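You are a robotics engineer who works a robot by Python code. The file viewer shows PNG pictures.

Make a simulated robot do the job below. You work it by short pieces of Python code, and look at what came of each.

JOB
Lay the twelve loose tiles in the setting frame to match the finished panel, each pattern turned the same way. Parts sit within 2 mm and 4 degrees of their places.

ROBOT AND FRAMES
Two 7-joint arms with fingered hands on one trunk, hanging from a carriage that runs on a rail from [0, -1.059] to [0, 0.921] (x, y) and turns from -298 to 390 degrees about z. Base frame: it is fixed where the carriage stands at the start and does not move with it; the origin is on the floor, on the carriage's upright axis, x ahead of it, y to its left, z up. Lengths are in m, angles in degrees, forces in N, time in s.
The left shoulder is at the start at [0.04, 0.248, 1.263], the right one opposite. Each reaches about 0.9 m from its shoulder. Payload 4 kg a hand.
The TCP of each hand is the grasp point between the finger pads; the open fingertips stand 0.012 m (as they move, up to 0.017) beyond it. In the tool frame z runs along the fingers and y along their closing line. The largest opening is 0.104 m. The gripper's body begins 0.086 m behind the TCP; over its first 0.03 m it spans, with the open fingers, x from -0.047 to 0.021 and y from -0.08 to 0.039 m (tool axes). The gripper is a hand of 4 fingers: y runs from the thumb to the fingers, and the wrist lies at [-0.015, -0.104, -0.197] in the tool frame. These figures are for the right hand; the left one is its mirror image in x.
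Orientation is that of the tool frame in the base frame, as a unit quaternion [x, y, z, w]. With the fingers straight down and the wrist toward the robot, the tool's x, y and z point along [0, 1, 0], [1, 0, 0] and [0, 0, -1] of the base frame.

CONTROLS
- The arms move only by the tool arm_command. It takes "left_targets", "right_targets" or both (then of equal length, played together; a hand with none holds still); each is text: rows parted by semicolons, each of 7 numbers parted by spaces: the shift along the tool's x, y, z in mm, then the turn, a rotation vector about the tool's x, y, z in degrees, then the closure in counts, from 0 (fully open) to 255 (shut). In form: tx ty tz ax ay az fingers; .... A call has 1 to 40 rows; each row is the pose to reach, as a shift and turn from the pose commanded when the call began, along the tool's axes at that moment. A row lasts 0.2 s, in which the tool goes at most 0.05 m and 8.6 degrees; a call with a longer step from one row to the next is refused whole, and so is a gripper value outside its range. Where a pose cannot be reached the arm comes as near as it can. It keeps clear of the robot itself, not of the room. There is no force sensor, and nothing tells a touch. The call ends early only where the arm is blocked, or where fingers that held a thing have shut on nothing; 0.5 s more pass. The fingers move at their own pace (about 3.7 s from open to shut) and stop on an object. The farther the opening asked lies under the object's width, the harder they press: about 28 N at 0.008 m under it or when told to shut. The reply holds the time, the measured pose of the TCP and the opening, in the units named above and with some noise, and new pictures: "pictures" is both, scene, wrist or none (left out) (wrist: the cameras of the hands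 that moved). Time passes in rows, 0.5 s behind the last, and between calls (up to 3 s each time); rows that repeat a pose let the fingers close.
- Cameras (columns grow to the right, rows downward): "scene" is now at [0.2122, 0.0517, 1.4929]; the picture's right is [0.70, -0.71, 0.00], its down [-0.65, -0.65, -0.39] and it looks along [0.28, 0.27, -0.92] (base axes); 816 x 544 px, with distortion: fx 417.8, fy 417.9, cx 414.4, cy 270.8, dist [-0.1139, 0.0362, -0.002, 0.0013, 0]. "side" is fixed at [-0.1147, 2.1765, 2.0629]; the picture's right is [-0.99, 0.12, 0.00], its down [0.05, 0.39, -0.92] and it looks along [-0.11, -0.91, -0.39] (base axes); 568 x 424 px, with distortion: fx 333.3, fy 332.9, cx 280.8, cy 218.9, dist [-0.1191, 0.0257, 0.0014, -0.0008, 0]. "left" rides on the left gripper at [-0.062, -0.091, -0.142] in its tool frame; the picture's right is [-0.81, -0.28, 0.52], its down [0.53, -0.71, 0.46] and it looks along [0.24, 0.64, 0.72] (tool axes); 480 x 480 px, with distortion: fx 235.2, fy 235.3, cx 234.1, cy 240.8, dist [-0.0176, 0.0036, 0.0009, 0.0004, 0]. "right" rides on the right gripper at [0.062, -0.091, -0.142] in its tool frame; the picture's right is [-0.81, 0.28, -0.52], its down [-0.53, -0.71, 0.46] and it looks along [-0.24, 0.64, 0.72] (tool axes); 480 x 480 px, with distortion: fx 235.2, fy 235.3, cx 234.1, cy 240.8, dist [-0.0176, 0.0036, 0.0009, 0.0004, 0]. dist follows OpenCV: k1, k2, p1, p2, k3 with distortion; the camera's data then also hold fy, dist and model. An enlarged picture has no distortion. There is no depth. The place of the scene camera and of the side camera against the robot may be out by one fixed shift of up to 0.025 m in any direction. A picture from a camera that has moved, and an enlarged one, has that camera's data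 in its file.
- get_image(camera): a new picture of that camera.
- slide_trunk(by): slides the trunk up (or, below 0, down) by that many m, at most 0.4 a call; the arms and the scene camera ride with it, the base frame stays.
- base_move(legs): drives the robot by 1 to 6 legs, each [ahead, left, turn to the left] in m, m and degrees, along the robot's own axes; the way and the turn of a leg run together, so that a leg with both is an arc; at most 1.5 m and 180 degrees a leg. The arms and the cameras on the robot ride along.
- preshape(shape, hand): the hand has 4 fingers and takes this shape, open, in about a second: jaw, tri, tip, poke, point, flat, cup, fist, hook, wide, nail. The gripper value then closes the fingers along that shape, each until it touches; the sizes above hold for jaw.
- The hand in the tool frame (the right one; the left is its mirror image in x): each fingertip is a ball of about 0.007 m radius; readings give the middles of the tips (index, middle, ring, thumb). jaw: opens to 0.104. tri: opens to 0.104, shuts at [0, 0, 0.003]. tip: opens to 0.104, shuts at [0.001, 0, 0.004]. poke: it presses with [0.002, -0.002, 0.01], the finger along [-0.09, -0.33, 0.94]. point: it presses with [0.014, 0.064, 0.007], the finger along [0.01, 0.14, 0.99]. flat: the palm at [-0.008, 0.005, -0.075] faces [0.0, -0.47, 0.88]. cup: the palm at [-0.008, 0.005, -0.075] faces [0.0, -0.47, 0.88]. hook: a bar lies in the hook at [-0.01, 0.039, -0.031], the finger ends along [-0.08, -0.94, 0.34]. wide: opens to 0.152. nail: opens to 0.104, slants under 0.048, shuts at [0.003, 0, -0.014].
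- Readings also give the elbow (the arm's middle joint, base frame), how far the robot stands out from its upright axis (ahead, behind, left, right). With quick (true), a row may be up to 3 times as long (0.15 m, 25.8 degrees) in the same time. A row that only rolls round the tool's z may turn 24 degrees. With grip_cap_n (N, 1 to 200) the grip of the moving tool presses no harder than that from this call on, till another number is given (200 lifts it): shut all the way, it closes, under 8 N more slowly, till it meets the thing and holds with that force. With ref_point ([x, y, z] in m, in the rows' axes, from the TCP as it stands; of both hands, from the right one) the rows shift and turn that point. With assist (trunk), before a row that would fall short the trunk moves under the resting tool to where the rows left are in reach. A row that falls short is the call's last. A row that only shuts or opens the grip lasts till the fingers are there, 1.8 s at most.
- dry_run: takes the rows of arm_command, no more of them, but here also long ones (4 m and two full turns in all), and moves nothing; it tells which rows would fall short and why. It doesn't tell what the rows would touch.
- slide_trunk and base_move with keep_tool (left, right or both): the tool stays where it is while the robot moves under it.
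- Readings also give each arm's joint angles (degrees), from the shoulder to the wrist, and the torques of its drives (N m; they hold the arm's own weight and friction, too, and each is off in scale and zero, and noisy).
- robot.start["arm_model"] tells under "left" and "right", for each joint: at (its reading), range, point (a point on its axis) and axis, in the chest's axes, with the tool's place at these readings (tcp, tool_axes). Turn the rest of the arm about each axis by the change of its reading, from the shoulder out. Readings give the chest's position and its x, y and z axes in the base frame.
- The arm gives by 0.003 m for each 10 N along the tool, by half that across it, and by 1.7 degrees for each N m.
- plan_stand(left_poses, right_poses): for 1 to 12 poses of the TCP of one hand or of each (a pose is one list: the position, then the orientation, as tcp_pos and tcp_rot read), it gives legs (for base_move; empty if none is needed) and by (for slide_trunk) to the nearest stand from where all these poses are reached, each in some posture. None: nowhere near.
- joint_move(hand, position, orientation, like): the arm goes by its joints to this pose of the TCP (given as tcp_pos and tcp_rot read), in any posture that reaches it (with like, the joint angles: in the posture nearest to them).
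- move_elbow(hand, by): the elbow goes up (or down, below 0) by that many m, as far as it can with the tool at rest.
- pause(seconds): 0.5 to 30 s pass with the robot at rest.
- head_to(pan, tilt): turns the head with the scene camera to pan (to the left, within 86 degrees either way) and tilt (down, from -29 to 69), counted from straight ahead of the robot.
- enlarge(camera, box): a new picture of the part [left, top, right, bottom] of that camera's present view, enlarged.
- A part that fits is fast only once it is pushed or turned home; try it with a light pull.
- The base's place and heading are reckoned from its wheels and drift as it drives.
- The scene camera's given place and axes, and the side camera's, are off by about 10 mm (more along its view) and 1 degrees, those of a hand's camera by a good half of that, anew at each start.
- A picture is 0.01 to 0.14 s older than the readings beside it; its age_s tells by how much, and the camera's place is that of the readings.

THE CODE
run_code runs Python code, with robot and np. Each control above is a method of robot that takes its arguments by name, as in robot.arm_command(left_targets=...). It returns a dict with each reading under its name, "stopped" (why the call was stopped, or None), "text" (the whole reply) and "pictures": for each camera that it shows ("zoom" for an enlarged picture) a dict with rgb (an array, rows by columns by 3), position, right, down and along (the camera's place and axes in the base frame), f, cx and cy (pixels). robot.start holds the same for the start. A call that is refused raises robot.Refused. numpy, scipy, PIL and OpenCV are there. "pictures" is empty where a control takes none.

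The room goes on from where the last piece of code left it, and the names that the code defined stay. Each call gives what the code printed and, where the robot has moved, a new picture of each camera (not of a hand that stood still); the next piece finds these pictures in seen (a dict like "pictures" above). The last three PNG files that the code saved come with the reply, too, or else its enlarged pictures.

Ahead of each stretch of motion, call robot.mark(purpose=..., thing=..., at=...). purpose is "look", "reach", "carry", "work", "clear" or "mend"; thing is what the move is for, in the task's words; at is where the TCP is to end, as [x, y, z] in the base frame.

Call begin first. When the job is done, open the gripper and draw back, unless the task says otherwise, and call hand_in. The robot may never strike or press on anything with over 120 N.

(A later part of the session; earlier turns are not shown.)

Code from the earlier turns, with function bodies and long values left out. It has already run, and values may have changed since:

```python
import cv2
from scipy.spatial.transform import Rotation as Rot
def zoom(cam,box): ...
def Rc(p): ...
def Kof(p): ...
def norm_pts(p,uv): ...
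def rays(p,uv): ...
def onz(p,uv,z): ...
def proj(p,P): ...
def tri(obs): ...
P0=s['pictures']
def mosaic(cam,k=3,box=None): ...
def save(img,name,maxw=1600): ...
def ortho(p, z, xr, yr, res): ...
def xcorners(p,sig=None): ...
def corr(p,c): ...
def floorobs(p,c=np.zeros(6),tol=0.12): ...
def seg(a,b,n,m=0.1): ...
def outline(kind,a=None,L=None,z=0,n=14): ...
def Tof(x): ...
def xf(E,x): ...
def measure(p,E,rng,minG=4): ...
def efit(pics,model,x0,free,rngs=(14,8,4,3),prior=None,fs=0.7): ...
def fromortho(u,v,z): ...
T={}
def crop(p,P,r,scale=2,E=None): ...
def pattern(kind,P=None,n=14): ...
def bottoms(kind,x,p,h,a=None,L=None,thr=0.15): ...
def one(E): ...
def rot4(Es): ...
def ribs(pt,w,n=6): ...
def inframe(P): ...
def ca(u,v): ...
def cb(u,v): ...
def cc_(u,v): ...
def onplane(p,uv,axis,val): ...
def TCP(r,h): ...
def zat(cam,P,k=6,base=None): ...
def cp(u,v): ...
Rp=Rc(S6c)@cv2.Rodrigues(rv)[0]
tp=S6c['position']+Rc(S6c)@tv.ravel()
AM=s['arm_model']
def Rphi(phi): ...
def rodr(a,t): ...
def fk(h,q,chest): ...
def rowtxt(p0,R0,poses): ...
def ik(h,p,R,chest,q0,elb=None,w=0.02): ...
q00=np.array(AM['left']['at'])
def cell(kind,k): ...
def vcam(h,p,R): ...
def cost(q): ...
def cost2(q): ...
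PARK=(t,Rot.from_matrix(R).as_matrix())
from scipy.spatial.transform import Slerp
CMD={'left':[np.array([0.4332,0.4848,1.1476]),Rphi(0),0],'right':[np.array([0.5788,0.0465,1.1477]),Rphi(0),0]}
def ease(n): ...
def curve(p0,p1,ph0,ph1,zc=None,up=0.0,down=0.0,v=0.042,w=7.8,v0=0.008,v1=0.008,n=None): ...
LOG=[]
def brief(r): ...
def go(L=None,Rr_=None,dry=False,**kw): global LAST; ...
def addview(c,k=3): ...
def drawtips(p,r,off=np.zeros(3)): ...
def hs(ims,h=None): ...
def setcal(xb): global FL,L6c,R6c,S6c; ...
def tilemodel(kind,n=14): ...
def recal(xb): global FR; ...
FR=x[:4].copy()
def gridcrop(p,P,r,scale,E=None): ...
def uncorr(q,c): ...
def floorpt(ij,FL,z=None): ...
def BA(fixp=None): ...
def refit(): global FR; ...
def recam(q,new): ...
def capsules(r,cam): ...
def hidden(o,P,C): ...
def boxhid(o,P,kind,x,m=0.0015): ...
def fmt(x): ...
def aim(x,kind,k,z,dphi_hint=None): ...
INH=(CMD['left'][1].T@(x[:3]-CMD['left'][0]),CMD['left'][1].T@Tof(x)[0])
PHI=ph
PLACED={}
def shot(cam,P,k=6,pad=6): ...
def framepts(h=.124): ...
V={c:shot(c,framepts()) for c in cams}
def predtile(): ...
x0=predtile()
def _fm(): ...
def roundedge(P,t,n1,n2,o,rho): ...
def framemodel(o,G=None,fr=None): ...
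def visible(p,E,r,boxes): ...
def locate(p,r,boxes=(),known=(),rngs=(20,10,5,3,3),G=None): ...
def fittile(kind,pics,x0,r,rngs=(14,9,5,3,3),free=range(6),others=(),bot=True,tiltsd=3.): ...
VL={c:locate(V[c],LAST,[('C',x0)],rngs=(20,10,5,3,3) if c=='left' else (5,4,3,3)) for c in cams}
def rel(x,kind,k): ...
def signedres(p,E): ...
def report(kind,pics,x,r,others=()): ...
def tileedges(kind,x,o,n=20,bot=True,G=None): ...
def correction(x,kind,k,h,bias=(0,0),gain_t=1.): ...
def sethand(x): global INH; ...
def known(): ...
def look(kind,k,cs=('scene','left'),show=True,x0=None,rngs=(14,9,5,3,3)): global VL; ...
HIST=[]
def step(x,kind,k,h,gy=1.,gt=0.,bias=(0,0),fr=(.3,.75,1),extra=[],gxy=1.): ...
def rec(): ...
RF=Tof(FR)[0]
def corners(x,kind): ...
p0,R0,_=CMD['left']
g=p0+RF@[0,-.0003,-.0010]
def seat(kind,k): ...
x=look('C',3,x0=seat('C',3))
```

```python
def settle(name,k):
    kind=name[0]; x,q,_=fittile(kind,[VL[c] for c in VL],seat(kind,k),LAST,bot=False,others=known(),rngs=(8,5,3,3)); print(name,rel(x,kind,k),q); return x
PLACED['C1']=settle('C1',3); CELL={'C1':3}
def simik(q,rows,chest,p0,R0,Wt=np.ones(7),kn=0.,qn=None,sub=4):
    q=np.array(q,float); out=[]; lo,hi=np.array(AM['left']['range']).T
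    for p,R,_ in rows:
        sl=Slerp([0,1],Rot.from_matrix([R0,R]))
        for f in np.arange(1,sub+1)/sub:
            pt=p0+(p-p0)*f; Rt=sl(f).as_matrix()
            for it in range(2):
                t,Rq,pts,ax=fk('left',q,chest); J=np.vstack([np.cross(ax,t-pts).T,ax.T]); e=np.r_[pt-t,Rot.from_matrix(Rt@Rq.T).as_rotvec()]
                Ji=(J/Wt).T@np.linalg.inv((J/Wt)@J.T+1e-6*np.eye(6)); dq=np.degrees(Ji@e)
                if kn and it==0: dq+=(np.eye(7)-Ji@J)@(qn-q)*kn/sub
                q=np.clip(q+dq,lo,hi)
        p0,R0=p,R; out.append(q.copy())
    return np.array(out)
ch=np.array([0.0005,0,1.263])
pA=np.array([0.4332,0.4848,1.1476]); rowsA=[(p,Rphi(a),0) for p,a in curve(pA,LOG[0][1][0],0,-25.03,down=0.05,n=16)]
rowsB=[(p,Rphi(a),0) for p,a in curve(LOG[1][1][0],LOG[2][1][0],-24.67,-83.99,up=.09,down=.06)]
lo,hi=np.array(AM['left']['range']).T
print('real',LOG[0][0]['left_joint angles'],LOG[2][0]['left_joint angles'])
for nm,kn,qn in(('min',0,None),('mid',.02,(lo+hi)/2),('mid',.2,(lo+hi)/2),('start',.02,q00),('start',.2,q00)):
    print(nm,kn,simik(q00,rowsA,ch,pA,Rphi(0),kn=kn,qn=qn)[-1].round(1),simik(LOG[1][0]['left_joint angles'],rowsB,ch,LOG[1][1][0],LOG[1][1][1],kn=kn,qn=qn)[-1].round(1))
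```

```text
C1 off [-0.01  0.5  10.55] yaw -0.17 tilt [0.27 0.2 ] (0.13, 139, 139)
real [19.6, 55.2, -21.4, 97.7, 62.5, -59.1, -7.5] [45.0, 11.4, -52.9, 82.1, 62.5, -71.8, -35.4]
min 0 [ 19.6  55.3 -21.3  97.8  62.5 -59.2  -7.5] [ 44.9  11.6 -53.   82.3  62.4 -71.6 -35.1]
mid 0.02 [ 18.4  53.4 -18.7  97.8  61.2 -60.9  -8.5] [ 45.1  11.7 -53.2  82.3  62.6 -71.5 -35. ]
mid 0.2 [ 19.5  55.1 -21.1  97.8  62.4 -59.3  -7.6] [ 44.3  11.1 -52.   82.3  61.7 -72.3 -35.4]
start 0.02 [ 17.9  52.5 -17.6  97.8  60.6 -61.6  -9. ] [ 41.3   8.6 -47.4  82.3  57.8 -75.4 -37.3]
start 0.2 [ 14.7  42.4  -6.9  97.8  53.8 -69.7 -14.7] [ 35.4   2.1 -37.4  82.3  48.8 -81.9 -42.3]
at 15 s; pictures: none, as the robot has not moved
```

```python
PH0=np.degrees(FR[3])
# name, cell, hand heading at the cell, grip offset along tool x (tile centre in tool), grip height (tile top in tool z)
PLAN=[('C2',0,PH0-90,0),('C3',1,PH0-90,0),('C4',2,PH0-90,0),('E3',1,PH0-90,0),('E2',2,PH0,0),('M1',0,PH0,0),('M3',2,PH0-90,0),('E4',0,PH0,.009),('E1',3,PH0-90,-.009),('M2',1,PH0-90,0),('M4',3,PH0-90,0)]
def pickphi(name,k,php):
    d=np.degrees(cell(name[0],k)[1]-T[name][3]); return php-((d+180)%360-180)
aer=np.array([0.0185,0.6557,0.839])+np.linspace(0,1,12)[:,None]*np.array([0.02,-0.003,0.17])+[0.002,0.003,0]
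rh=PARK[0]+np.array([[0,.06,0],[0,-.06,0],[0,.05,-.05],[.062,-.091,-.142],[0,-.03,-.1],[-.015,-.104,-.197]])@PARK[1].T
def clear(q):
    t,R,pts,_=fk('left',q,ch); r={'left_tcp_pos':t,'left_tcp_rot':Rot.from_matrix(R).as_quat(),'left_joint angles':q,'chest position':ch}
    C=capsules(r,'x'); S=[];
    for a,b,rad in C: S+=[np.r_[a+(b-a)*f,rad] for f in np.linspace(0,1,10 if rad>.05 else 2)]
    S=np.array(S); l=(S[:,:3]-tp-[.003,.004,-.002])@Rp; d=np.linalg.norm(l-np.clip(l,[-.125,-.125,-.04],[.125,.125,0]),axis=1)-S[:,3]
    big=S[:,3]>.025
    return d.min(),(S[big,2]-S[big,3]).min()-.885,(np.linalg.norm(S[:,None,:3]-aer,axis=2)-S[:,3:]).min(),(np.linalg.norm(S[:,None,:3]-rh,axis=2)-S[:,3:]).min()-.03,np.minimum(q-lo,hi-q).min()
def simplan(q,p,ph,plan):
    for name,k,php,off in plan:
        a=pickphi(name,k,php); pk=T[name][:3]-Rphi(a)@[off,0,.004]; pc=cell(name[0],k)[0]+[0,0,.016]-Rphi(php)@[off,0,0]
        for tag,g,gph in(('pick ',pk,a),('place',pc,php)):
            rows=[(u,Rphi(v),0) for u,v in curve(p,g,ph,gph,up=.08,down=.07)]
            Q=simik(q,rows,ch,p,Rphi(ph),sub=2); c=np.array([clear(u) for u in Q]).min(0); q=Q[-1]; p,ph=g,gph
            print(name,tag,f'{gph:5.0f}',len(rows),q.round(),'elb',fk('left',q,ch)[2][3].round(2),'panel %.3f table %.3f aerial %.3f right %.3f lim %.0f'%tuple(c))
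qn=np.array(LAST['left_joint angles'])
simplan(qn,CMD['left'][0],PHI,PLAN)
print('elbow raised'); q2,e=ik('left',CMD['left'][0],CMD['left'][1],ch,qn,elb=1.16); simplan(q2,CMD['left'][0],PHI,PLAN)
```

```text
C2 pick   -113 13 [ 27.  48. -40. 103.  89. -85. -77.] elb [0.17 0.47 1.07] panel 0.077 table 0.044 aerial 0.165 right 0.118 lim 28
C2 place   -84 10 [ 35.  33. -44.  97.  73. -74. -44.] elb [0.22 0.41 1.04] panel 0.117 table 0.052 aerial 0.165 right 0.275 lim 27
C3 pick   -186 19 [  40.   46.  -61.  111.   86. -114. -124.] elb [0.21 0.46 1.09] panel 0.063 table 0.044 aerial 0.200 right 0.275 lim 0
C3 place   -84 19 [ 23.  48. -51. 128.  63. -65. -25.] elb [0.15 0.47 1.06] panel 0.064 table 0.052 aerial 0.153 right 0.308 lim 0
C4 pick     47 22 [  52.  122. -104.  131.   13.  -38.  107.] elb [-0.08  0.54  1.35] panel 0.076 table 0.052 aerial 0.113 right 0.309 lim 0
C4 place   -84 22 [ 51.  26. -80. 112.  57. -58.  -3.] elb [0.28 0.36 1.08] panel 0.055 table 0.060 aerial 0.136 right 0.172 lim 0
E3 pick    -80 25 [  57.  107. -103.   74.  148.  -76. -139.] elb [-0.02  0.57  1.29] panel 0.059 table 0.052 aerial 0.068 right 0.172 lim 2
E3 place   -84 21 [ 53.  51. -76. 113.  80. -52. -29.] elb [0.23 0.48 1.13] panel 0.126 table 0.060 aerial 0.079 right 0.286 lim 15
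E2 pick    -29 18 [ 58. 109. -97. 103. 139. -28. -73.] elb [-0.03  0.57  1.3 ] panel 0.141 table 0.052 aerial 0.133 right 0.286 lim 16
E2 place     6 19 [ -66.  147.   96.  144.  164.  115. -111.] elb [0.3  0.4  1.38] panel 0.125 table 0.060 aerial 0.138 right 0.278 lim 0
M1 pick     31 19 [  17.    3.   28.   98.  164.   77. -172.] elb [0.16 0.28 0.96] panel -0.058 table -0.022 aerial 0.328 right 0.395 lim 0
M1 place     6 17 [  -5.  -15.  -28.  116.  147.   84. -158.] elb [0.04 0.15 0.95] panel -0.058 table -0.003 aerial 0.328 right 0.211 lim 0
M3 pick     -0 15 [ -41.   18.   30.  144.  164.   75. -172.] elb [-0.14  0.36  1.01] panel -0.058 table -0.010 aerial 0.216 right 0.211 lim 0
M3 place   -84 16 [  37.   44.  -57.  144.  164.   71. -172.] elb [0.21 0.46 1.07] panel 0.101 table 0.037 aerial 0.170 right 0.284 lim 0
E4 pick    -70 16 [ 120.  147. -141.  138.   84.  -75.  -72.] elb [-0.17  0.44  1.11] panel 0.101 table 0.038 aerial 0.107 right 0.290 lim 0
E4 place     6 17 [  93.   16. -120.  103.   46.  -69.  111.] elb [0.36 0.31 1.26] panel 0.091 table 0.060 aerial 0.128 right 0.156 lim 0
E1 pick    -99 22 [  90.   68. -145.   37.  160.  -91. -149.] elb [0.18 0.54 1.24] panel 0.138 table 0.052 aerial 0.165 right 0.156 lim 0
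E1 place   -84 24 [ 106.    7. -137.   97.  134.  -10.  -34.] elb [0.36 0.27 1.33] panel 0.142 table 0.060 aerial 0.195 right 0.132 lim 0
M2 pick    -72 15 [ 113.   72. -146.  112.  125.  -30.  -66.] elb [0.16 0.55 1.28] panel 0.142 table 0.052 aerial 0.250 right 0.130 lim 0
M2 place   -84 13 [ 112.   23. -144.  115.  113.   -5.  -23.] elb [0.33 0.36 1.35] panel 0.122 table 0.060 aerial 0.250 right 0.241 lim 0
M4 pick    -31 17 [ 114.  147. -130.  128.   87.  -58.  -52.] elb [-0.19  0.44  1.14] panel 0.115 table 0.053 aerial 0.112 right 0.237 lim 0
M4 place   -84 19 [  94.   25. -122.  100.  104.  -24.  -23.] elb [0.34 0.36 1.27] panel 0.124 table 0.060 aerial 0.115 right 0.178 lim 0
elbow raised
C2 pick   -113 13 [ 64.  59. -87. 103. 110. -63. -80.] elb [0.22 0.51 1.18] panel 0.122 table 0.044 aerial 0.219 right 0.118 lim 38
C2 place   -84 10 [ 69.  45. -89.  97.  97. -48. -42.] elb [0.28 0.45 1.17] panel 0.136 table 0.052 aerial 0.220 right 0.275 lim 37
C3 pick   -186 19 [  68.   50.  -95.  111.   99.  -96. -125.] elb [0.25 0.48 1.17] panel 0.063 table 0.044 aerial 0.258 right 0.275 lim 17
C3 place   -84 19 [ 63.  56. -93. 128.  70. -43. -14.] elb [0.22 0.5  1.17] panel 0.064 table 0.052 aerial 0.221 right 0.308 lim 15
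C4 pick     47 22 [  84.  131. -122.  131.   24.  -44.   79.] elb [-0.15  0.51  1.27] panel 0.076 table 0.052 aerial 0.128 right 0.309 lim 0
C4 place   -84 22 [  80.   24. -109.  112.   64.  -37.   14.] elb [0.34 0.35 1.2 ] panel 0.056 table 0.060 aerial 0.133 right 0.172 lim 0
E3 pick    -80 25 [ 100.  114. -124.   74.  124.  -87. -128.] elb [-0.06  0.55  1.23] panel 0.059 table 0.052 aerial 0.068 right 0.172 lim 2
E3 place   -84 21 [  89.   48. -117.  113.   96.  -30.  -28.] elb [0.28 0.47 1.24] panel 0.126 table 0.060 aerial 0.079 right 0.286 lim 15
E2 pick    -29 18 [ 103.  116. -126.  103.  111.  -42.  -57.] elb [-0.07  0.55  1.22] panel 0.144 table 0.052 aerial 0.102 right 0.286 lim 16
E2 place     6 19 [  81.   16. -114.  125.   35.  -94.  124.] elb [0.35 0.31 1.2 ] panel 0.043 table 0.060 aerial 0.106 right 0.250 lim 0
M1 pick     31 19 [  92.   73. -121.   97.   44.  -48.   82.] elb [0.16 0.55 1.25] panel 0.047 table 0.052 aerial 0.225 right 0.250 lim 8
M1 place     6 17 [  85.   25. -114.  116.   37.  -79.  112.] elb [0.34 0.36 1.23] panel 0.134 table 0.060 aerial 0.226 right 0.211 lim 19
M3 pick     -0 15 [  95.  110. -132.  137.   28.  -39.   54.] elb [-0.04  0.56  1.23] panel 0.129 table 0.052 aerial 0.170 right 0.211 lim 0
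M3 place   -84 16 [  92.   29. -120.  110.   82.  -25.   -2.] elb [0.34 0.38 1.26] panel 0.104 table 0.060 aerial 0.173 right 0.191 lim 0
E4 pick    -70 16 [  99.  130. -134.  138.   94.  -54.  -72.] elb [-0.14  0.51  1.21] panel 0.063 table 0.052 aerial 0.165 right 0.191 lim 0
E4 place     6 17 [  91.   17. -118.  103.   45.  -71.  110.] elb [0.36 0.32 1.25] panel 0.091 table 0.060 aerial 0.168 right 0.156 lim 0
E1 pick    -99 22 [  90.   68. -145.   37.  160.  -91. -149.] elb [0.18 0.54 1.24] panel 0.138 table 0.052 aerial 0.165 right 0.156 lim 0
E1 place   -84 24 [ 106.    7. -137.   97.  134.  -10.  -34.] elb [0.36 0.27 1.33] panel 0.142 table 0.060 aerial 0.195 right 0.132 lim 0
M2 pick    -72 15 [ 113.   72. -146.  112.  125.  -30.  -66.] elb [0.16 0.55 1.28] panel 0.142 table 0.052 aerial 0.250 right 0.130 lim 0
M2 place   -84 13 [ 112.   23. -144.  115.  113.   -5.  -23.] elb [0.33 0.36 1.35] panel 0.122 table 0.060 aerial 0.250 right 0.241 lim 0
M4 pick    -31 17 [ 114.  147. -130.  128.   87.  -58.  -52.] elb [-0.19  0.44  1.14] panel 0.115 table 0.053 aerial 0.112 right 0.237 lim 0
M4 place   -84 19 [  94.   25. -122.  100.  104.  -24.  -23.] elb [0.34 0.36 1.27] panel 0.124 table 0.060 aerial 0.115 right 0.178 lim 0
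at 15 s; pictures: none, as the robot has not moved
```

```python
from math import comb
def curve(p0,p1,ph0,ph1,up=0.08,down=0.07,v=0.043,w=7.9,v0=0.008,v1=0.008,n=None,bow=None):
    p0=np.array(p0,float);p1=np.array(p1,float); u=np.linspace(0,1,600)[:,None]
    B=[comb(5,i)*u**i*(1-u)**(5-i) for i in range(6)]; f=(B[3]+B[4]+B[5])[:,0]; ph=ph0+(ph1-ph0)*f
    a=p0+[0,0,up]; b=p1+[0,0,down]; cp_=[p0,p0+(a-p0)*.6,a,b,p1+(b-p1)*.6,p1]; P0_=sum(B[i]*cp_[i] for i in range(6))
    c,s_=np.cos(np.radians(ph)),np.sin(np.radians(ph)); wo=np.c_[-.104*c-.015*s_,-.104*s_+.015*c,0*c+.197]-(ch+[.04,.248,0])
    for bw in (np.arange(0,.2,.01) if bow is None else [bow]):
        P=P0_+np.outer(4*f*(1-f),[bw,0,0]); d=np.linalg.norm(P+wo,axis=1)
        if d[60:-60].min()>min(.335,min(d[0],d[-1])-.03): break
    ds=np.maximum(np.linalg.norm(np.diff(P,axis=0),axis=1),np.abs(np.diff(ph))*v/w)+1e-9; S=np.r_[0,np.cumsum(ds)]; Sm=(S[1:]+S[:-1])/2
    sp=np.minimum(v,np.minimum(np.sqrt(v0**2*.3+2*0.009*Sm),np.sqrt(v1**2*.3+2*0.008*(S[-1]-Sm))))
    tt=np.r_[0,np.cumsum(ds/sp)]; n=max(int(np.ceil(tt[-1])),n or 1); ti=np.arange(1,n+1)/n*tt[-1]; curve.bow=bw
    return [(np.array([np.interp(t,tt,P[:,j]) for j in range(3)]),float(np.interp(t,tt,ph))) for t in ti]
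def simplan(q,p,ph,plan):
    for name,k,php,off in plan:
        a=pickphi(name,k,php); pk=T[name][:3]-Rphi(a)@[off,0,.004]; pc=cell(name[0],k)[0]+[0,0,.016]-Rphi(php)@[off,0,0]
        for tag,g,gph in(('pick ',pk,a),('place',pc,php)):
            rows=[(u,Rphi(v),0) for u,v in curve(p,g,ph,gph,up=.07,down=.06)]
            Q=simik(q,rows,ch,p,Rphi(ph),sub=2); c=np.array([clear(u) for u in Q]).min(0); q=Q[-1]; p,ph=g,gph
            print(name,tag,f'{gph:5.0f}',len(rows),f'bow {curve.bow:.2f}',q.round(),'elb',fk('left',q,ch)[2][3].round(2),'pan %.3f tab %.3f aer %.3f r %.2f lim %.0f'%tuple(c),'j',np.minimum(Q-lo,hi-Q).min(0).argmin()+1)
print('elbow +0.09'); q2,e=ik('left',CMD['left'][0],CMD['left'][1],ch,qn,elb=1.135); simplan(q2,CMD['left'][0],PHI,PLAN)
print('trunk +0.05'); ch=np.array([0.0005,0,1.313]); simplan(qn,CMD['left'][0]+[0,0,.05],PHI,PLAN); ch=np.array([0.0005,0,1.263])
```

```text
elbow +0.09
C2 pick   -113 12 bow 0.00 [ 57.  58. -79. 103. 107. -66. -79.] elb [0.21 0.51 1.16] pan 0.116 tab 0.044 aer 0.205 r 0.12 lim 38 j 4
C2 place   -84 10 bow 0.00 [ 62.  44. -80.  97.  93. -52. -41.] elb [0.27 0.45 1.15] pan 0.136 tab 0.052 aer 0.206 r 0.27 lim 38 j 4
C3 pick   -186 18 bow 0.00 [  62.   51.  -88.  111.   97. -100. -124.] elb [0.24 0.48 1.16] pan 0.063 tab 0.044 aer 0.243 r 0.27 lim 14 j 6
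C3 place   -84 18 bow 0.00 [ 55.  56. -84. 128.  69. -47. -16.] elb [0.21 0.5  1.15] pan 0.061 tab 0.053 aer 0.202 r 0.31 lim 14 j 6
C4 pick     47 22 bow 0.12 [  61.  124. -110.  131.   17.  -39.   99.] elb [-0.1   0.53  1.33] pan 0.076 tab 0.052 aer 0.133 r 0.31 lim 8 j 4
C4 place   -84 24 bow 0.17 [ 65.  26. -93. 112.  61. -49.   5.] elb [0.31 0.37 1.13] pan 0.082 tab 0.060 aer 0.136 r 0.17 lim 8 j 4
E3 pick    -80 24 bow 0.07 [  70.  108. -111.   74.  142.  -78. -136.] elb [-0.03  0.57  1.28] pan 0.086 tab 0.052 aer 0.079 r 0.17 lim 13 j 4
E3 place   -84 21 bow 0.00 [ 65.  52. -89. 113.  85. -45. -28.] elb [0.25 0.48 1.17] pan 0.123 tab 0.060 aer 0.076 r 0.29 lim 15 j 4
E2 pick    -29 17 bow 0.00 [  70.  110. -106.  103.  131.  -31.  -68.] elb [-0.04  0.56  1.28] pan 0.144 tab 0.052 aer 0.126 r 0.29 lim 16 j 4
E2 place     6 20 bow 0.13 [  50.   23.  -91.  125.   14. -106.   99.] elb [0.28 0.35 1.06] pan 0.043 tab 0.060 aer 0.131 r 0.25 lim 8 j 6
M1 pick     31 18 bow 0.04 [ 51.  74. -72.  97.  40. -55.  72.] elb [0.14 0.55 1.2 ] pan 0.047 tab 0.052 aer 0.170 r 0.25 lim 7 j 6
M1 place     6 16 bow 0.00 [ 54.  30. -84. 116.  20. -92.  89.] elb [0.28 0.38 1.09] pan 0.118 tab 0.060 aer 0.172 r 0.21 lim 20 j 4
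M3 pick     -0 14 bow 0.02 [ 45. 104. -88. 137.  17. -34.  76.] elb [0.01 0.57 1.3 ] pan 0.119 tab 0.052 aer 0.171 r 0.21 lim 2 j 4
M3 place   -84 16 bow 0.02 [ 56.  34. -80. 110.  68. -53. -13.] elb [0.28 0.41 1.11] pan 0.116 tab 0.060 aer 0.166 r 0.19 lim 2 j 4
E4 pick    -70 16 bow 0.03 [ 48. 115. -98. 138. 118. -26. -84.] elb [-0.04  0.55  1.33] pan 0.073 tab 0.052 aer 0.171 r 0.19 lim 1 j 4
E4 place     6 17 bow 0.05 [ 49.  21. -73. 103.  16. -90.  78.] elb [0.28 0.34 1.06] pan 0.099 tab 0.060 aer 0.161 r 0.16 lim 0 j 4
E1 pick    -99 22 bow 0.00 [  50.   72.  -68.   37.  121.  -99. -139.] elb [0.14 0.55 1.19] pan 0.100 tab 0.052 aer 0.165 r 0.16 lim 16 j 6
E1 place   -84 23 bow 0.00 [ 58.  24. -79.  97.  70. -54. -16.] elb [0.31 0.35 1.1 ] pan 0.112 tab 0.060 aer 0.172 r 0.13 lim 16 j 6
M2 pick    -72 14 bow 0.00 [ 45.  79. -70. 112. 104. -45. -55.] elb [0.11 0.56 1.21] pan 0.113 tab 0.052 aer 0.165 r 0.13 lim 26 j 4
M2 place   -84 12 bow 0.00 [ 53.  43. -77. 115.  71. -53. -19.] elb [0.25 0.45 1.11] pan 0.122 tab 0.060 aer 0.167 r 0.24 lim 22 j 4
M4 pick    -31 17 bow 0.09 [  61.  124. -109.  128.  126.  -19.  -70.] elb [-0.1   0.53  1.33] pan 0.126 tab 0.052 aer 0.119 r 0.24 lim 11 j 4
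M4 place   -84 19 bow 0.09 [ 52.  30. -71. 100.  72. -59. -24.] elb [0.28 0.39 1.09] pan 0.118 tab 0.060 aer 0.124 r 0.18 lim 11 j 4
trunk +0.05
C2 pick   -113 13 bow 0.00 [ 26.  46. -43.  98.  87. -81. -81.] elb [0.17 0.47 1.11] pan 0.102 tab 0.044 aer 0.182 r 0.11 lim 32 j 6
C2 place   -84 10 bow 0.00 [ 33.  32. -46.  92.  71. -69. -49.] elb [0.21 0.4  1.08] pan 0.136 tab 0.052 aer 0.182 r 0.27 lim 32 j 6
C3 pick   -186 18 bow 0.00 [  36.   44.  -63.  105.   80. -111. -129.] elb [0.2  0.46 1.12] pan 0.063 tab 0.044 aer 0.214 r 0.27 lim 3 j 6
C3 place   -84 18 bow 0.00 [ 15.  44. -48. 122.  59. -63. -32.] elb [0.13 0.46 1.08] pan 0.061 tab 0.053 aer 0.161 r 0.31 lim 3 j 6
C4 pick     47 22 bow 0.13 [-61.  31.  41. 125.  23. -52.  48.] elb [-0.18  0.43  1.16] pan 0.076 tab 0.052 aer 0.129 r 0.31 lim 3 j 1
C4 place   -84 24 bow 0.18 [ 29.  20. -63. 107.  46. -66. -18.] elb [0.21 0.33 1.04] pan 0.071 tab 0.060 aer 0.125 r 0.17 lim 4 j 1
E3 pick    -80 24 bow 0.04 [  21.   99.  -85.   68.  164.  -70. -150.] elb [0.03 0.57 1.34] pan 0.074 tab 0.051 aer 0.073 r 0.17 lim 0 j 5
E3 place   -84 21 bow 0.00 [ 27.  41. -50. 108.  68. -63. -39.] elb [0.18 0.44 1.09] pan 0.123 tab 0.060 aer 0.076 r 0.29 lim 0 j 5
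E2 pick    -29 17 bow 0.00 [ 34. 103. -84.  98. 164. -22. -96.] elb [0.02 0.57 1.35] pan 0.146 tab 0.051 aer 0.147 r 0.29 lim 0 j 5
E2 place     6 20 bow 0.10 [-66. 147.  82. 144. 164. 115. -83.] elb [0.31 0.4  1.43] pan 0.115 tab 0.060 aer 0.154 r 0.24 lim 0 j 1
M1 pick     31 18 bow 0.00 [-66. 124.  21. 103. 164.  42. -63.] elb [0.23 0.51 1.36] pan 0.164 tab 0.116 aer 0.301 r 0.40 lim 0 j 1
M1 place     6 16 bow 0.00 [-66. 147.  60. 144. 164. 108. -53.] elb [0.31 0.4  1.42] pan 0.145 tab 0.041 aer 0.326 r 0.27 lim 0 j 1
M3 pick     -0 15 bow 0.03 [-46. 123. -19. 131. 158.  39. -41.] elb [0.18 0.53 1.41] pan 0.127 tab 0.052 aer 0.263 r 0.33 lim 0 j 1
M3 place   -84 16 bow 0.03 [-66. 147.  35. 111. 164.   3. -71.] elb [0.31 0.41 1.4 ] pan 0.127 tab 0.060 aer 0.266 r 0.25 lim 0 j 1
E4 pick    -70 16 bow 0.04 [   7.  108.  -70.  132.  150.  -12. -114.] elb [0.04 0.57 1.39] pan 0.078 tab 0.052 aer 0.196 r 0.25 lim 0 j 1
E4 place     6 17 bow 0.07 [-66. 147.  62. 139. 164. 101. -55.] elb [0.31 0.4  1.42] pan 0.118 tab 0.060 aer 0.200 r 0.25 lim 0 j 1
E1 pick    -99 22 bow 0.00 [  41.   59.  -30.   21.   88. -105. -146.] elb [0.18 0.52 1.19] pan 0.166 tab 0.052 aer 0.165 r 0.23 lim 0 j 1
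E1 place   -84 23 bow 0.00 [ 33.  14. -55.  92.  53. -68. -31.] elb [0.23 0.3  1.05] pan 0.089 tab 0.060 aer 0.142 r 0.13 lim 10 j 6
M2 pick    -72 14 bow 0.00 [  4.  62. -24. 107.  88. -58. -57.] elb [0.08 0.53 1.15] pan 0.090 tab 0.052 aer 0.129 r 0.13 lim 30 j 4
M2 place   -84 12 bow 0.00 [ 23.  31. -49. 110.  58. -68. -33.] elb [0.17 0.4  1.06] pan 0.121 tab 0.060 aer 0.131 r 0.24 lim 26 j 4
M4 pick    -31 17 bow 0.06 [  62.  117. -116.  122.  138.  -12.  -84.] elb [-0.07  0.55  1.36] pan 0.125 tab 0.052 aer 0.120 r 0.24 lim 13 j 4
M4 place   -84 18 bow 0.05 [-66. 147.  43. 102. 121.  -8. -34.] elb [0.31 0.41 1.41] pan 0.157 tab 0.061 aer 0.124 r 0.24 lim 0 j 1
at 15 s; pictures: none, as the robot has not moved
```

```python
def handpose(q):
    v=vcam('left',np.zeros(3),np.eye(3)); R=Rc(q)@Rc(v).T; return q['position']-R@v['position'],R
def intool(x,q):
    p,R=handpose(q); return R.T@(x[:3]-p)
x1,q,_=fittile('C',[V['left']],x0,LOG[2][0]); print('first tile in tool',intool(x1,V['left'])*1000,q)
EH=np.array([-0.0003,0.0008,0.0004])   # hand minus command, running guess
GZ=0.0040; OPEN=92
def check(L):
    Q=simik(LAST['left_joint angles'],L,np.array(LAST['chest position']),CMD['left'][0],CMD['left'][1],sub=2); c=np.array([clear(u) for u in Q]).min(0)
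    t=go(L,dry=True).split('\n')[0]; print(len(L),'rows;',t,'| panel %.3f table %.3f aerial %.3f right %.2f lim %.0f'%tuple(c),Q[-1].round())
    return t.startswith('every row') and min(c[:4])>0.03
NAMES={'C':'blue corner tile','E':'long red border tile','M':'black and white centre tile'}
def reach(name,k,php,off,dz=0.,up=.07,down=.06,pre=[],bow=None):
    global PHI
    a=pickphi(name,k,php); g=T[name][:3]-Rphi(a)@[off,-.0005,GZ]-EH+[0,0,dz]
    pa=curve(CMD['left'][0],g,PHI,a,up=up,down=down,bow=bow); g0=pre[-1][2] if pre else CMD['left'][2]
    L=pre+[(p,Rphi(v),g0+(OPEN-g0)*min(1,max(0,i-1)/3)) for i,(p,v) in enumerate(pa)]
    if not check(L): return None
    robot.mark(purpose='reach',thing=NAMES[name[0]],at=g.tolist()); r=go(L); PHI=a; return r
def lookpick(name):
    kind=name[0]; x0=np.r_[T[name],0,0]; P=xf(tilemodel(kind,3)*[1.5,1.4,1,1,1,1],x0)[:,:3]
    others=[(k[0],T[k]) for k in T if k!=name and k not in PLACED]
    pL=shot('left',P); pS=shot('scene',P)
    x,q,Es=fittile(kind,[pL],x0,LAST,rngs=(25,15,8,4,3,3),free=[0,1,2,3],others=others)
    xs,qs,Es2=fittile(kind,[pS],x0,LAST,rngs=(8,4,3),free=[0,1,3],others=others) if visible(pS,tileedges(kind,x0,pS['position']),LAST,[]).sum()>20 else (x0,None,[tileedges(kind,x0,pS['position'])])
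    p,R=handpose(pL); t=R.T@(x[:3]-p); dy=(np.degrees(x[3]-np.arctan2(R[1,1],R[0,1]))+45)%90-45
    print('left',fmt(x),q,'\nscene',fmt(xs),qs,'\nin tool',(t*1000).round(2),'yaw',round(dy,2),'implied hand-cmd',((T[name][:3]-R@t-CMD['left'][0])*1000).round(2))
    rr=1.5 if kind=='E' else 1; save(hs([crop(pS,x[:3],170*rr,2/rr,Es2[0][::3]),crop(pL,x[:3],300*rr,1.13/rr,Es[0][::3])]),'a.png')
    return t,dy
r=reach('C2',0,PH0-90,0,dz=0.015)
r=robot.move_elbow(hand='left',by=0.10); LAST=r; brief(r)
t,dy=lookpick('C2')
```

```text
first tile in tool [ 0.799  -0.9335  2.2102] (0.08, 65, 65)
12 rows; every row is in reach | panel 0.077 table 0.059 aerial 0.166 right 0.12 lim 27 [ 28.  48. -39. 105.  90. -86. -75.]
t 18.1 stopped None tcp [0.4124, 0.1932, 0.8918] cmd [0.4124 0.1933 0.8917] rot err [ 0.09 -0.14 -0.01] w 0.0664
  tips [[-0.0086, 0.0401, 0.0042], [0.0091, 0.0398, 0.0048], [0.0249, -0.0071, -0.0553], [0.0003, -0.041, 0.0031]] 
  q [28.1, 47.7, -39.0, 104.8, 89.5, -86.4, -75.0] elbow [0.1685, 0.4758, 1.0683] chest [0.0006, -0.0001, 1.263]
t 19.6 stopped None tcp [0.4125, 0.1929, 0.892] cmd [0.4124 0.1933 0.8917] rot err [-0.11  0.02 -0.01] w 0.0664
  tips [[-0.0086, 0.0401, 0.0042], [0.0091, 0.0398, 0.0048], [0.0249, -0.0071, -0.0553], [0.0003, -0.041, 0.0031]] 
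  q [57.7, 58.8, -77.5, 104.6, 107.0, -67.7, -77.8] elbow [0.2093, 0.5105, 1.1636] chest [0.001, -0.0004, 1.2609]
left [411.91 193.06 872.61] yaw -22.72 tilt [0. 0.] (0.24, 84, 87) 
scene [412.67 195.19 873.06] yaw -22.78 tilt [0. 0.] (0.11, 53, 53) 
in tool [-0.29  0.51 19.58] yaw 0.11 implied hand-cmd [0.35 1.61 0.98]
at 20 s; pictures: scene, left, side, a.png
```

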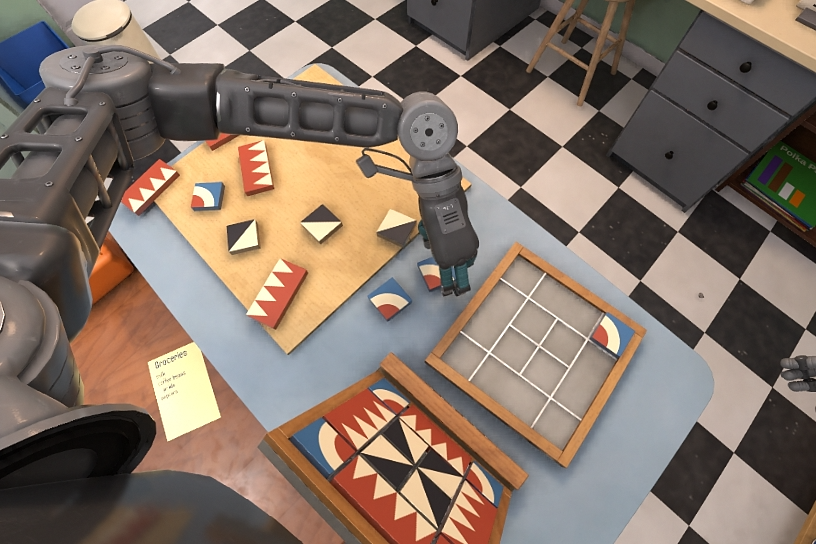

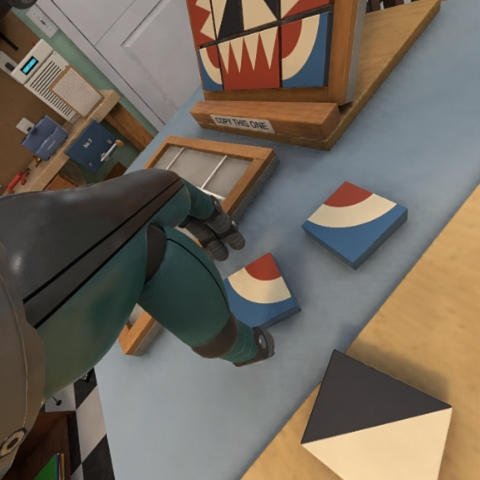

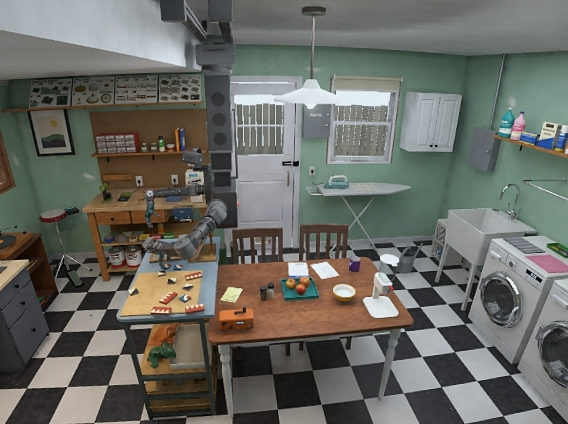

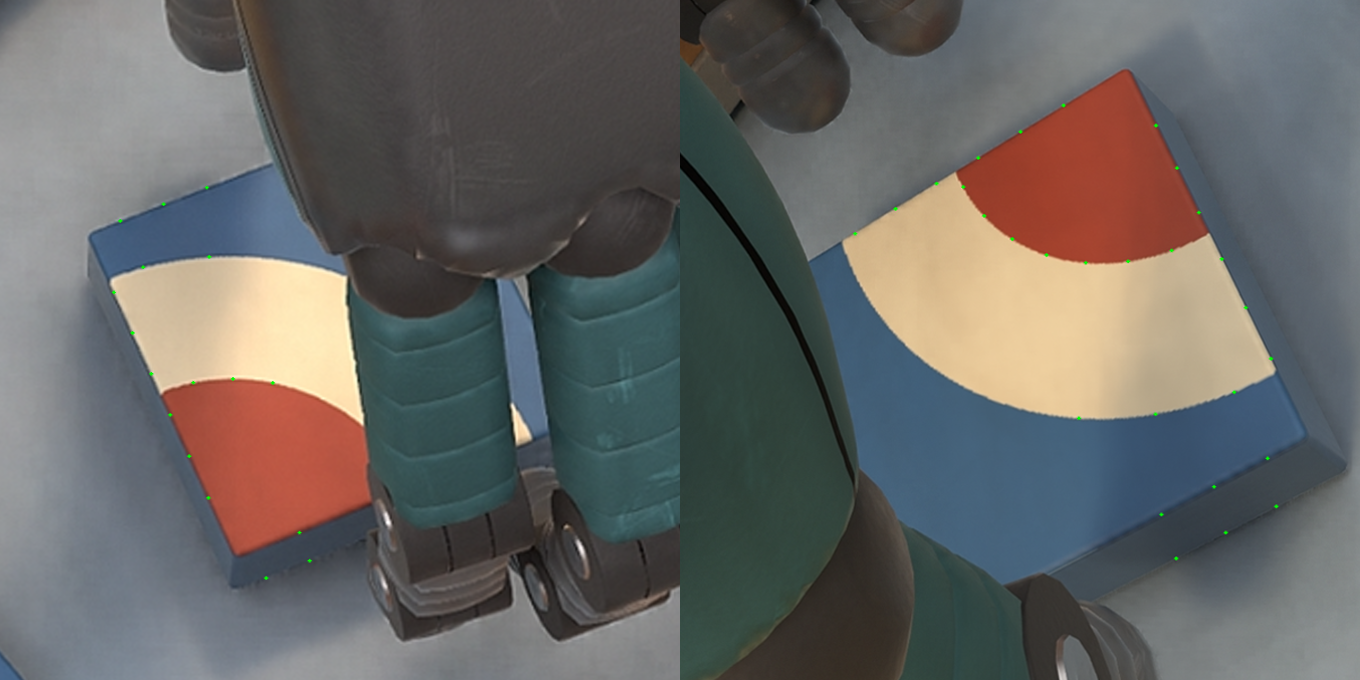

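```python
HANDPOLY=norm_pts(P0['left'],[(-5,195),(160,165),(185,175),(215,200),(225,225),(200,238),(217,264),(229,291),(233,309),(250,314),(263,314),(272,324),(278,345),(275,360),(238,370),(200,360),(140,312),(45,405),(20,480),(-5,480)]).astype(np.float32)
def visible(p,E,r,boxes):
    q=(E[:,:3]-p['position'])@Rc(p); v=(E[:,6]>0)&(q[:,2]>.03)
    if r is not None:
        if p.get('cam')=='left':
            v&=np.array([cv2.pointPolygonTest(HANDPOLY,(float(a/c),float(b/c)),False)<0 for a,b,c in q]); v&=~hidden(p['position'],E[:,:3],capsules(r,'left')[3:9])
        else: v&=~hidden(p['position'],E[:,:3],capsules(r,p.get('cam')))
    for k2,x2 in boxes: v&=~boxhid(p['position'],E[:,:3],k2,x2,.001)
    return v
GZ=0.0043; GY=-0.0009; TILT=np.zeros(3); RISE=0.0006
def carry(name,k,php,off,t,dy,h=0.021,bias=(0,0),up=.07,down=.06,gz=None,bow=None):
    global PHI,INH
    gz=GZ if gz is None else gz
    kind=name[0]; p0,R0,g0=CMD['left']; a=PHI+(dy if abs(dy)>.4 else 0); Ra=Rphi(a); d=R0@t-Ra@[off,GY,gz]; g=p0+d
    n=1 if np.linalg.norm(d)<.004 else 3
    L=[(p0+d*[min(1,1.5*e),min(1,1.5*e),e],Ra,g0+(108-g0)*e) for e in ease(n)]+[(g,Ra,255)]
    robot.mark(purpose='reach',thing=NAMES[kind],at=g.tolist()); r=go(L)
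    if r['stopped'] or not .040<r['left_grip_width']<.050: print('grip?'); return
    INH=(np.array([off,GY,gz-RISE]),Ra.T@Rot.from_euler('z',T[name][3]).as_matrix())
    pL=shot('left',xf(tilemodel(kind,3)*[1.5,1.4,1,1,1,1],predtile())[:,:3]); x,q,_=fittile(kind,[pL],predtile(),LAST,rngs=(20,12,7,4,3,3)); ph_,Rh=handpose(pL)
    print('gripped',fmt(x),q,'in tool',(intool(x,pL)*1000).round(2))
    if q[1]>25 and np.linalg.norm(intool(x,pL)-INH[0])<.003: INH=(intool(x,pL),Rh.T@Tof(x)[0])
    c,ang=cell(kind,k); Rt=Rphi(php)@INH[1]; php+=(np.degrees(ang-np.arctan2(Rt[1,0],Rt[0,0]))+180)%360-180
    goal=c+RF@[bias[0],bias[1],h]-Rphi(php)@INH[0]-EH
    pa=curve(g,goal,a,php,up=up,down=down,bow=bow); L=[(p,Rphi(v)@Rot.from_rotvec(-TILT*min(1,i/(len(pa)-4))).as_matrix(),255) for i,(p,v) in enumerate(pa)]
    PHI=a
    if not check(L): return
    robot.mark(purpose='carry',thing=NAMES[kind],at=(goal-[0,0,h-.014]).tolist()); r=go(L); PHI=php; return r
EH=np.array([-0.0002,0.0015,0.0008])
r=carry('C2',0,PH0-90,0,t,dy,bias=(-.001,-.001))
x=look('C',0); rec(); print(corners(x,'C'),intool(x,VL['left'])*1000)
```

```text
t 21.8 stopped None tcp [0.4109, 0.1913, 0.877] cmd [0.4116 0.1921 0.8764] rot err [-0.11  0.02 -0.01] w 0.0452
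  tips [[-0.0078, 0.0286, 0.0048], [0.009, 0.0291, 0.0045], [0.0247, -0.0077, -0.0587], [0.0007, -0.0315, 0.0026]] 
  q [56.3, 58.1, -77.9, 103.6, 106.1, -66.6, -78.7] elbow [0.2069, 0.5079, 1.1601] chest [0.001, -0.0003, 1.2609]
gripped [412.14 192.78 871.65] yaw -22.56 tilt [ 0.95 -0.78] (0.3, 78, 80) in tool [ 0.98 -0.6   3.87]
10 rows; every row is in reach | panel 0.135 table 0.053 aerial 0.204 right 0.27 lim 37 [ 62.  44. -79.  98.  92. -53. -40.]
t 24.2 stopped None tcp [0.4987, 0.089, 0.8997] cmd [0.4979 0.0883 0.9007] rot err [ 0.01 -0.11 -0.16] w 0.0447
  tips [[-0.0082, 0.0272, 0.0042], [0.0094, 0.028, 0.0037], [0.0245, -0.0052, -0.065], [0.0007, -0.0315, 0.0026]] 
  q [62.4, 44.2, -79.9, 97.1, 92.6, -52.6, -40.7] elbow [0.2628, 0.4563, 1.1508] chest [-0.0009, 0.0002, 1.2626]
   scene rot [-0.08 -0.02  0.03] shift [-0.25  0.01  0.65] med 0.15 in 270/270
   left rot [ 0.04 -0.15  0.06] shift [0.58 1.91 1.24] med 0.29 in 199/201
   scene off [-0.5   0.39 18.9 ] yaw 0.48 tilt [1.05 1.26] (0.13, 94, 95)
   left off [-0.74  0.61 19.93] yaw 0.28 tilt [1.06 0.5 ] (0.26, 83, 85)
TILE off [-0.65  0.38 19.25] yaw 0.35 tilt [0.77 1.09] (0.21, 170, 176) in tool [ 0.43 -2.88  3.78]
   hand minus command [ 0.2   2.1  -0.3   0.02 -0.12 -0.16]
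[[55.24, 56.41, 5.39], [54.94, 106.41, 6.07], [105.23, 56.73, 4.45], [104.93, 106.72, 5.13]] [ 0.8486 -1.4306  4.5122]
at 24 s; pictures: scene, left, side, a.png
```

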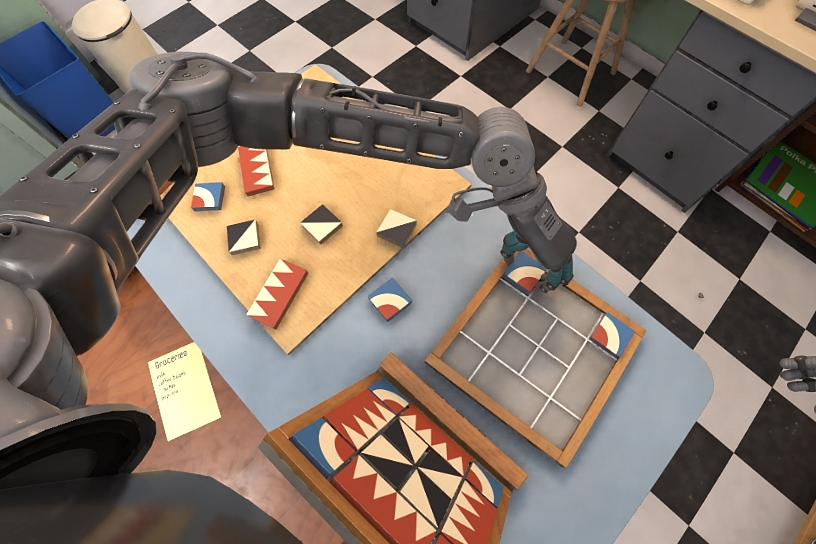

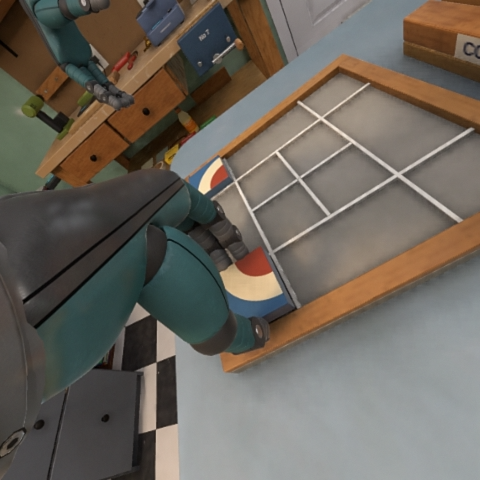

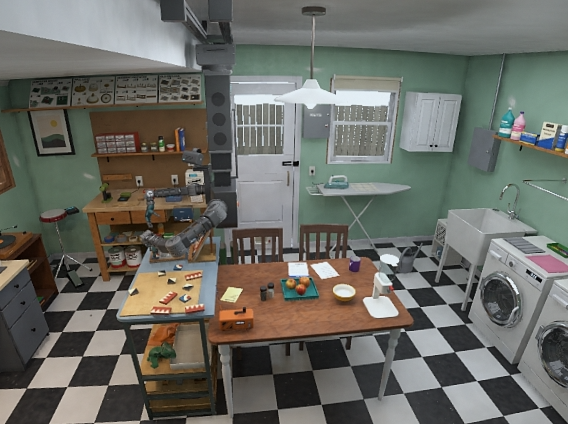

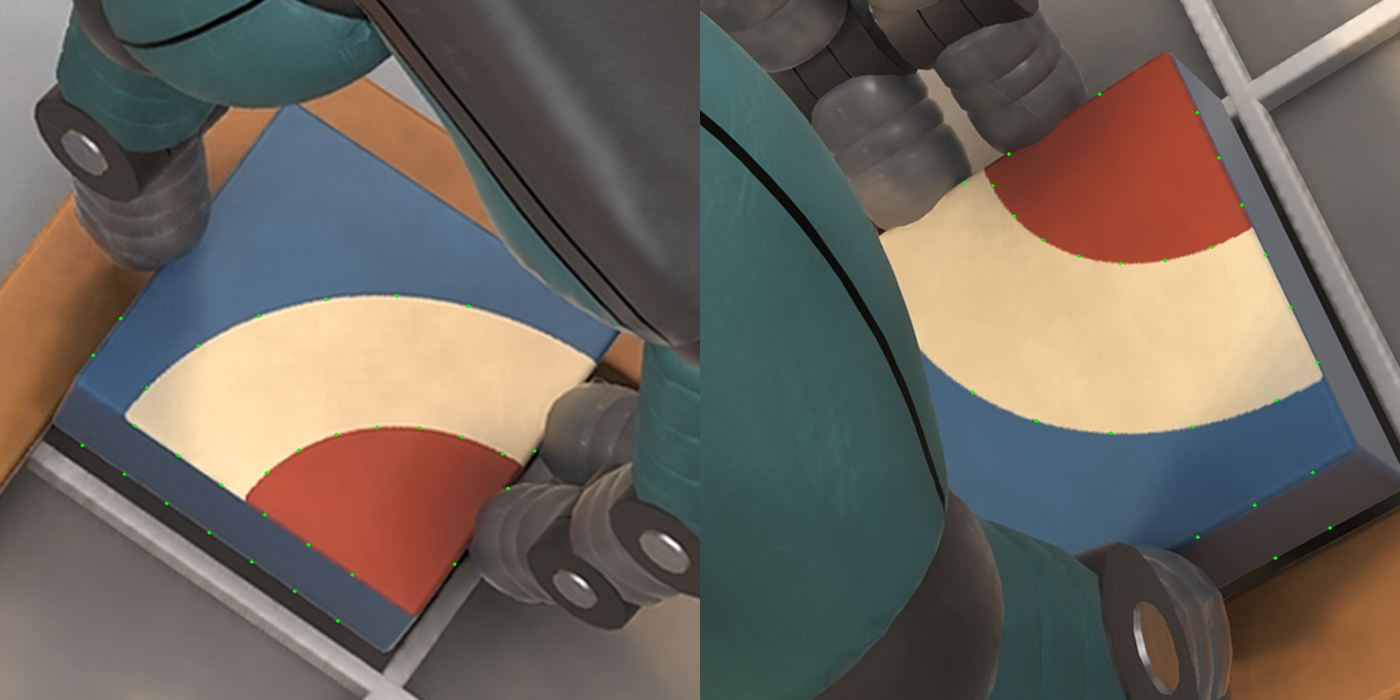

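```python
def insert(x,kind,k,way,gy=.7,gt=1.):
    """way: rows of (x,y,top height) in mm for the tile, in the frame's axes from its place"""
    c,a=cell(kind,k); y=x.copy(); d=(x[3]-a+np.pi)%(2*np.pi)-np.pi; y[3]=a+gy*d; sethand(x)
    return go([correction(y,kind,k,h/1e3,(bx/1e3,by/1e3),gt)+(255,) for bx,by,h in way])
r=insert(x,'C',0,[(-.7,-.9,19),(-.7,-.7,16.8),(.1,0,15.2)])
x=look('C',0); rec(); print(corners(x,'C'),intool(x,VL['left'])*1000)
```

```text
t 25.2 stopped None tcp [0.4992, 0.0879, 0.8958] cmd [0.4986 0.0881 0.8967] rot err [ 0.03 -0.13 -0.03] w 0.0447
  tips [[-0.0082, 0.0272, 0.0042], [0.0094, 0.028, 0.0037], [0.0245, -0.0052, -0.065], [0.0007, -0.0315, 0.0026]] 
  q [61.6, 44.5, -79.8, 97.5, 91.8, -51.0, -41.3] elbow [0.2655, 0.4527, 1.1466] chest [-0.0009, 0.0003, 1.2627]
   scene rot [-0.08 -0.01  0.03] shift [-0.13  0.06  0.68] med 0.17 in 266/266
   left rot [-0.04 -0.07  0.08] shift [-0.01  1.56  1.59] med 0.32 in 204/204
   scene off [ 0.91 -0.47 13.43] yaw 0.68 tilt [0.65 0.29] (0.15, 92, 94)
   left off [ 0.   -0.34 15.99] yaw 0.26 tilt [ 0.21 -0.65] (0.23, 83, 85)
TILE off [ 0.09 -0.57 15.29] yaw 0.31 tilt [-0.17  0.12] (0.25, 162, 175) in tool [ 0.71 -3.13  3.81]
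   hand minus command [ 0.3   1.52 -0.2  -0.01 -0.19  0.09]
[[56.2, 55.26, 1.42], [55.92, 105.26, 1.27], [106.19, 55.53, 1.31], [105.92, 105.53, 1.17]] [ 0.8169 -1.4455  4.5355]
at 25 s; pictures: scene, left, side, a.png
```

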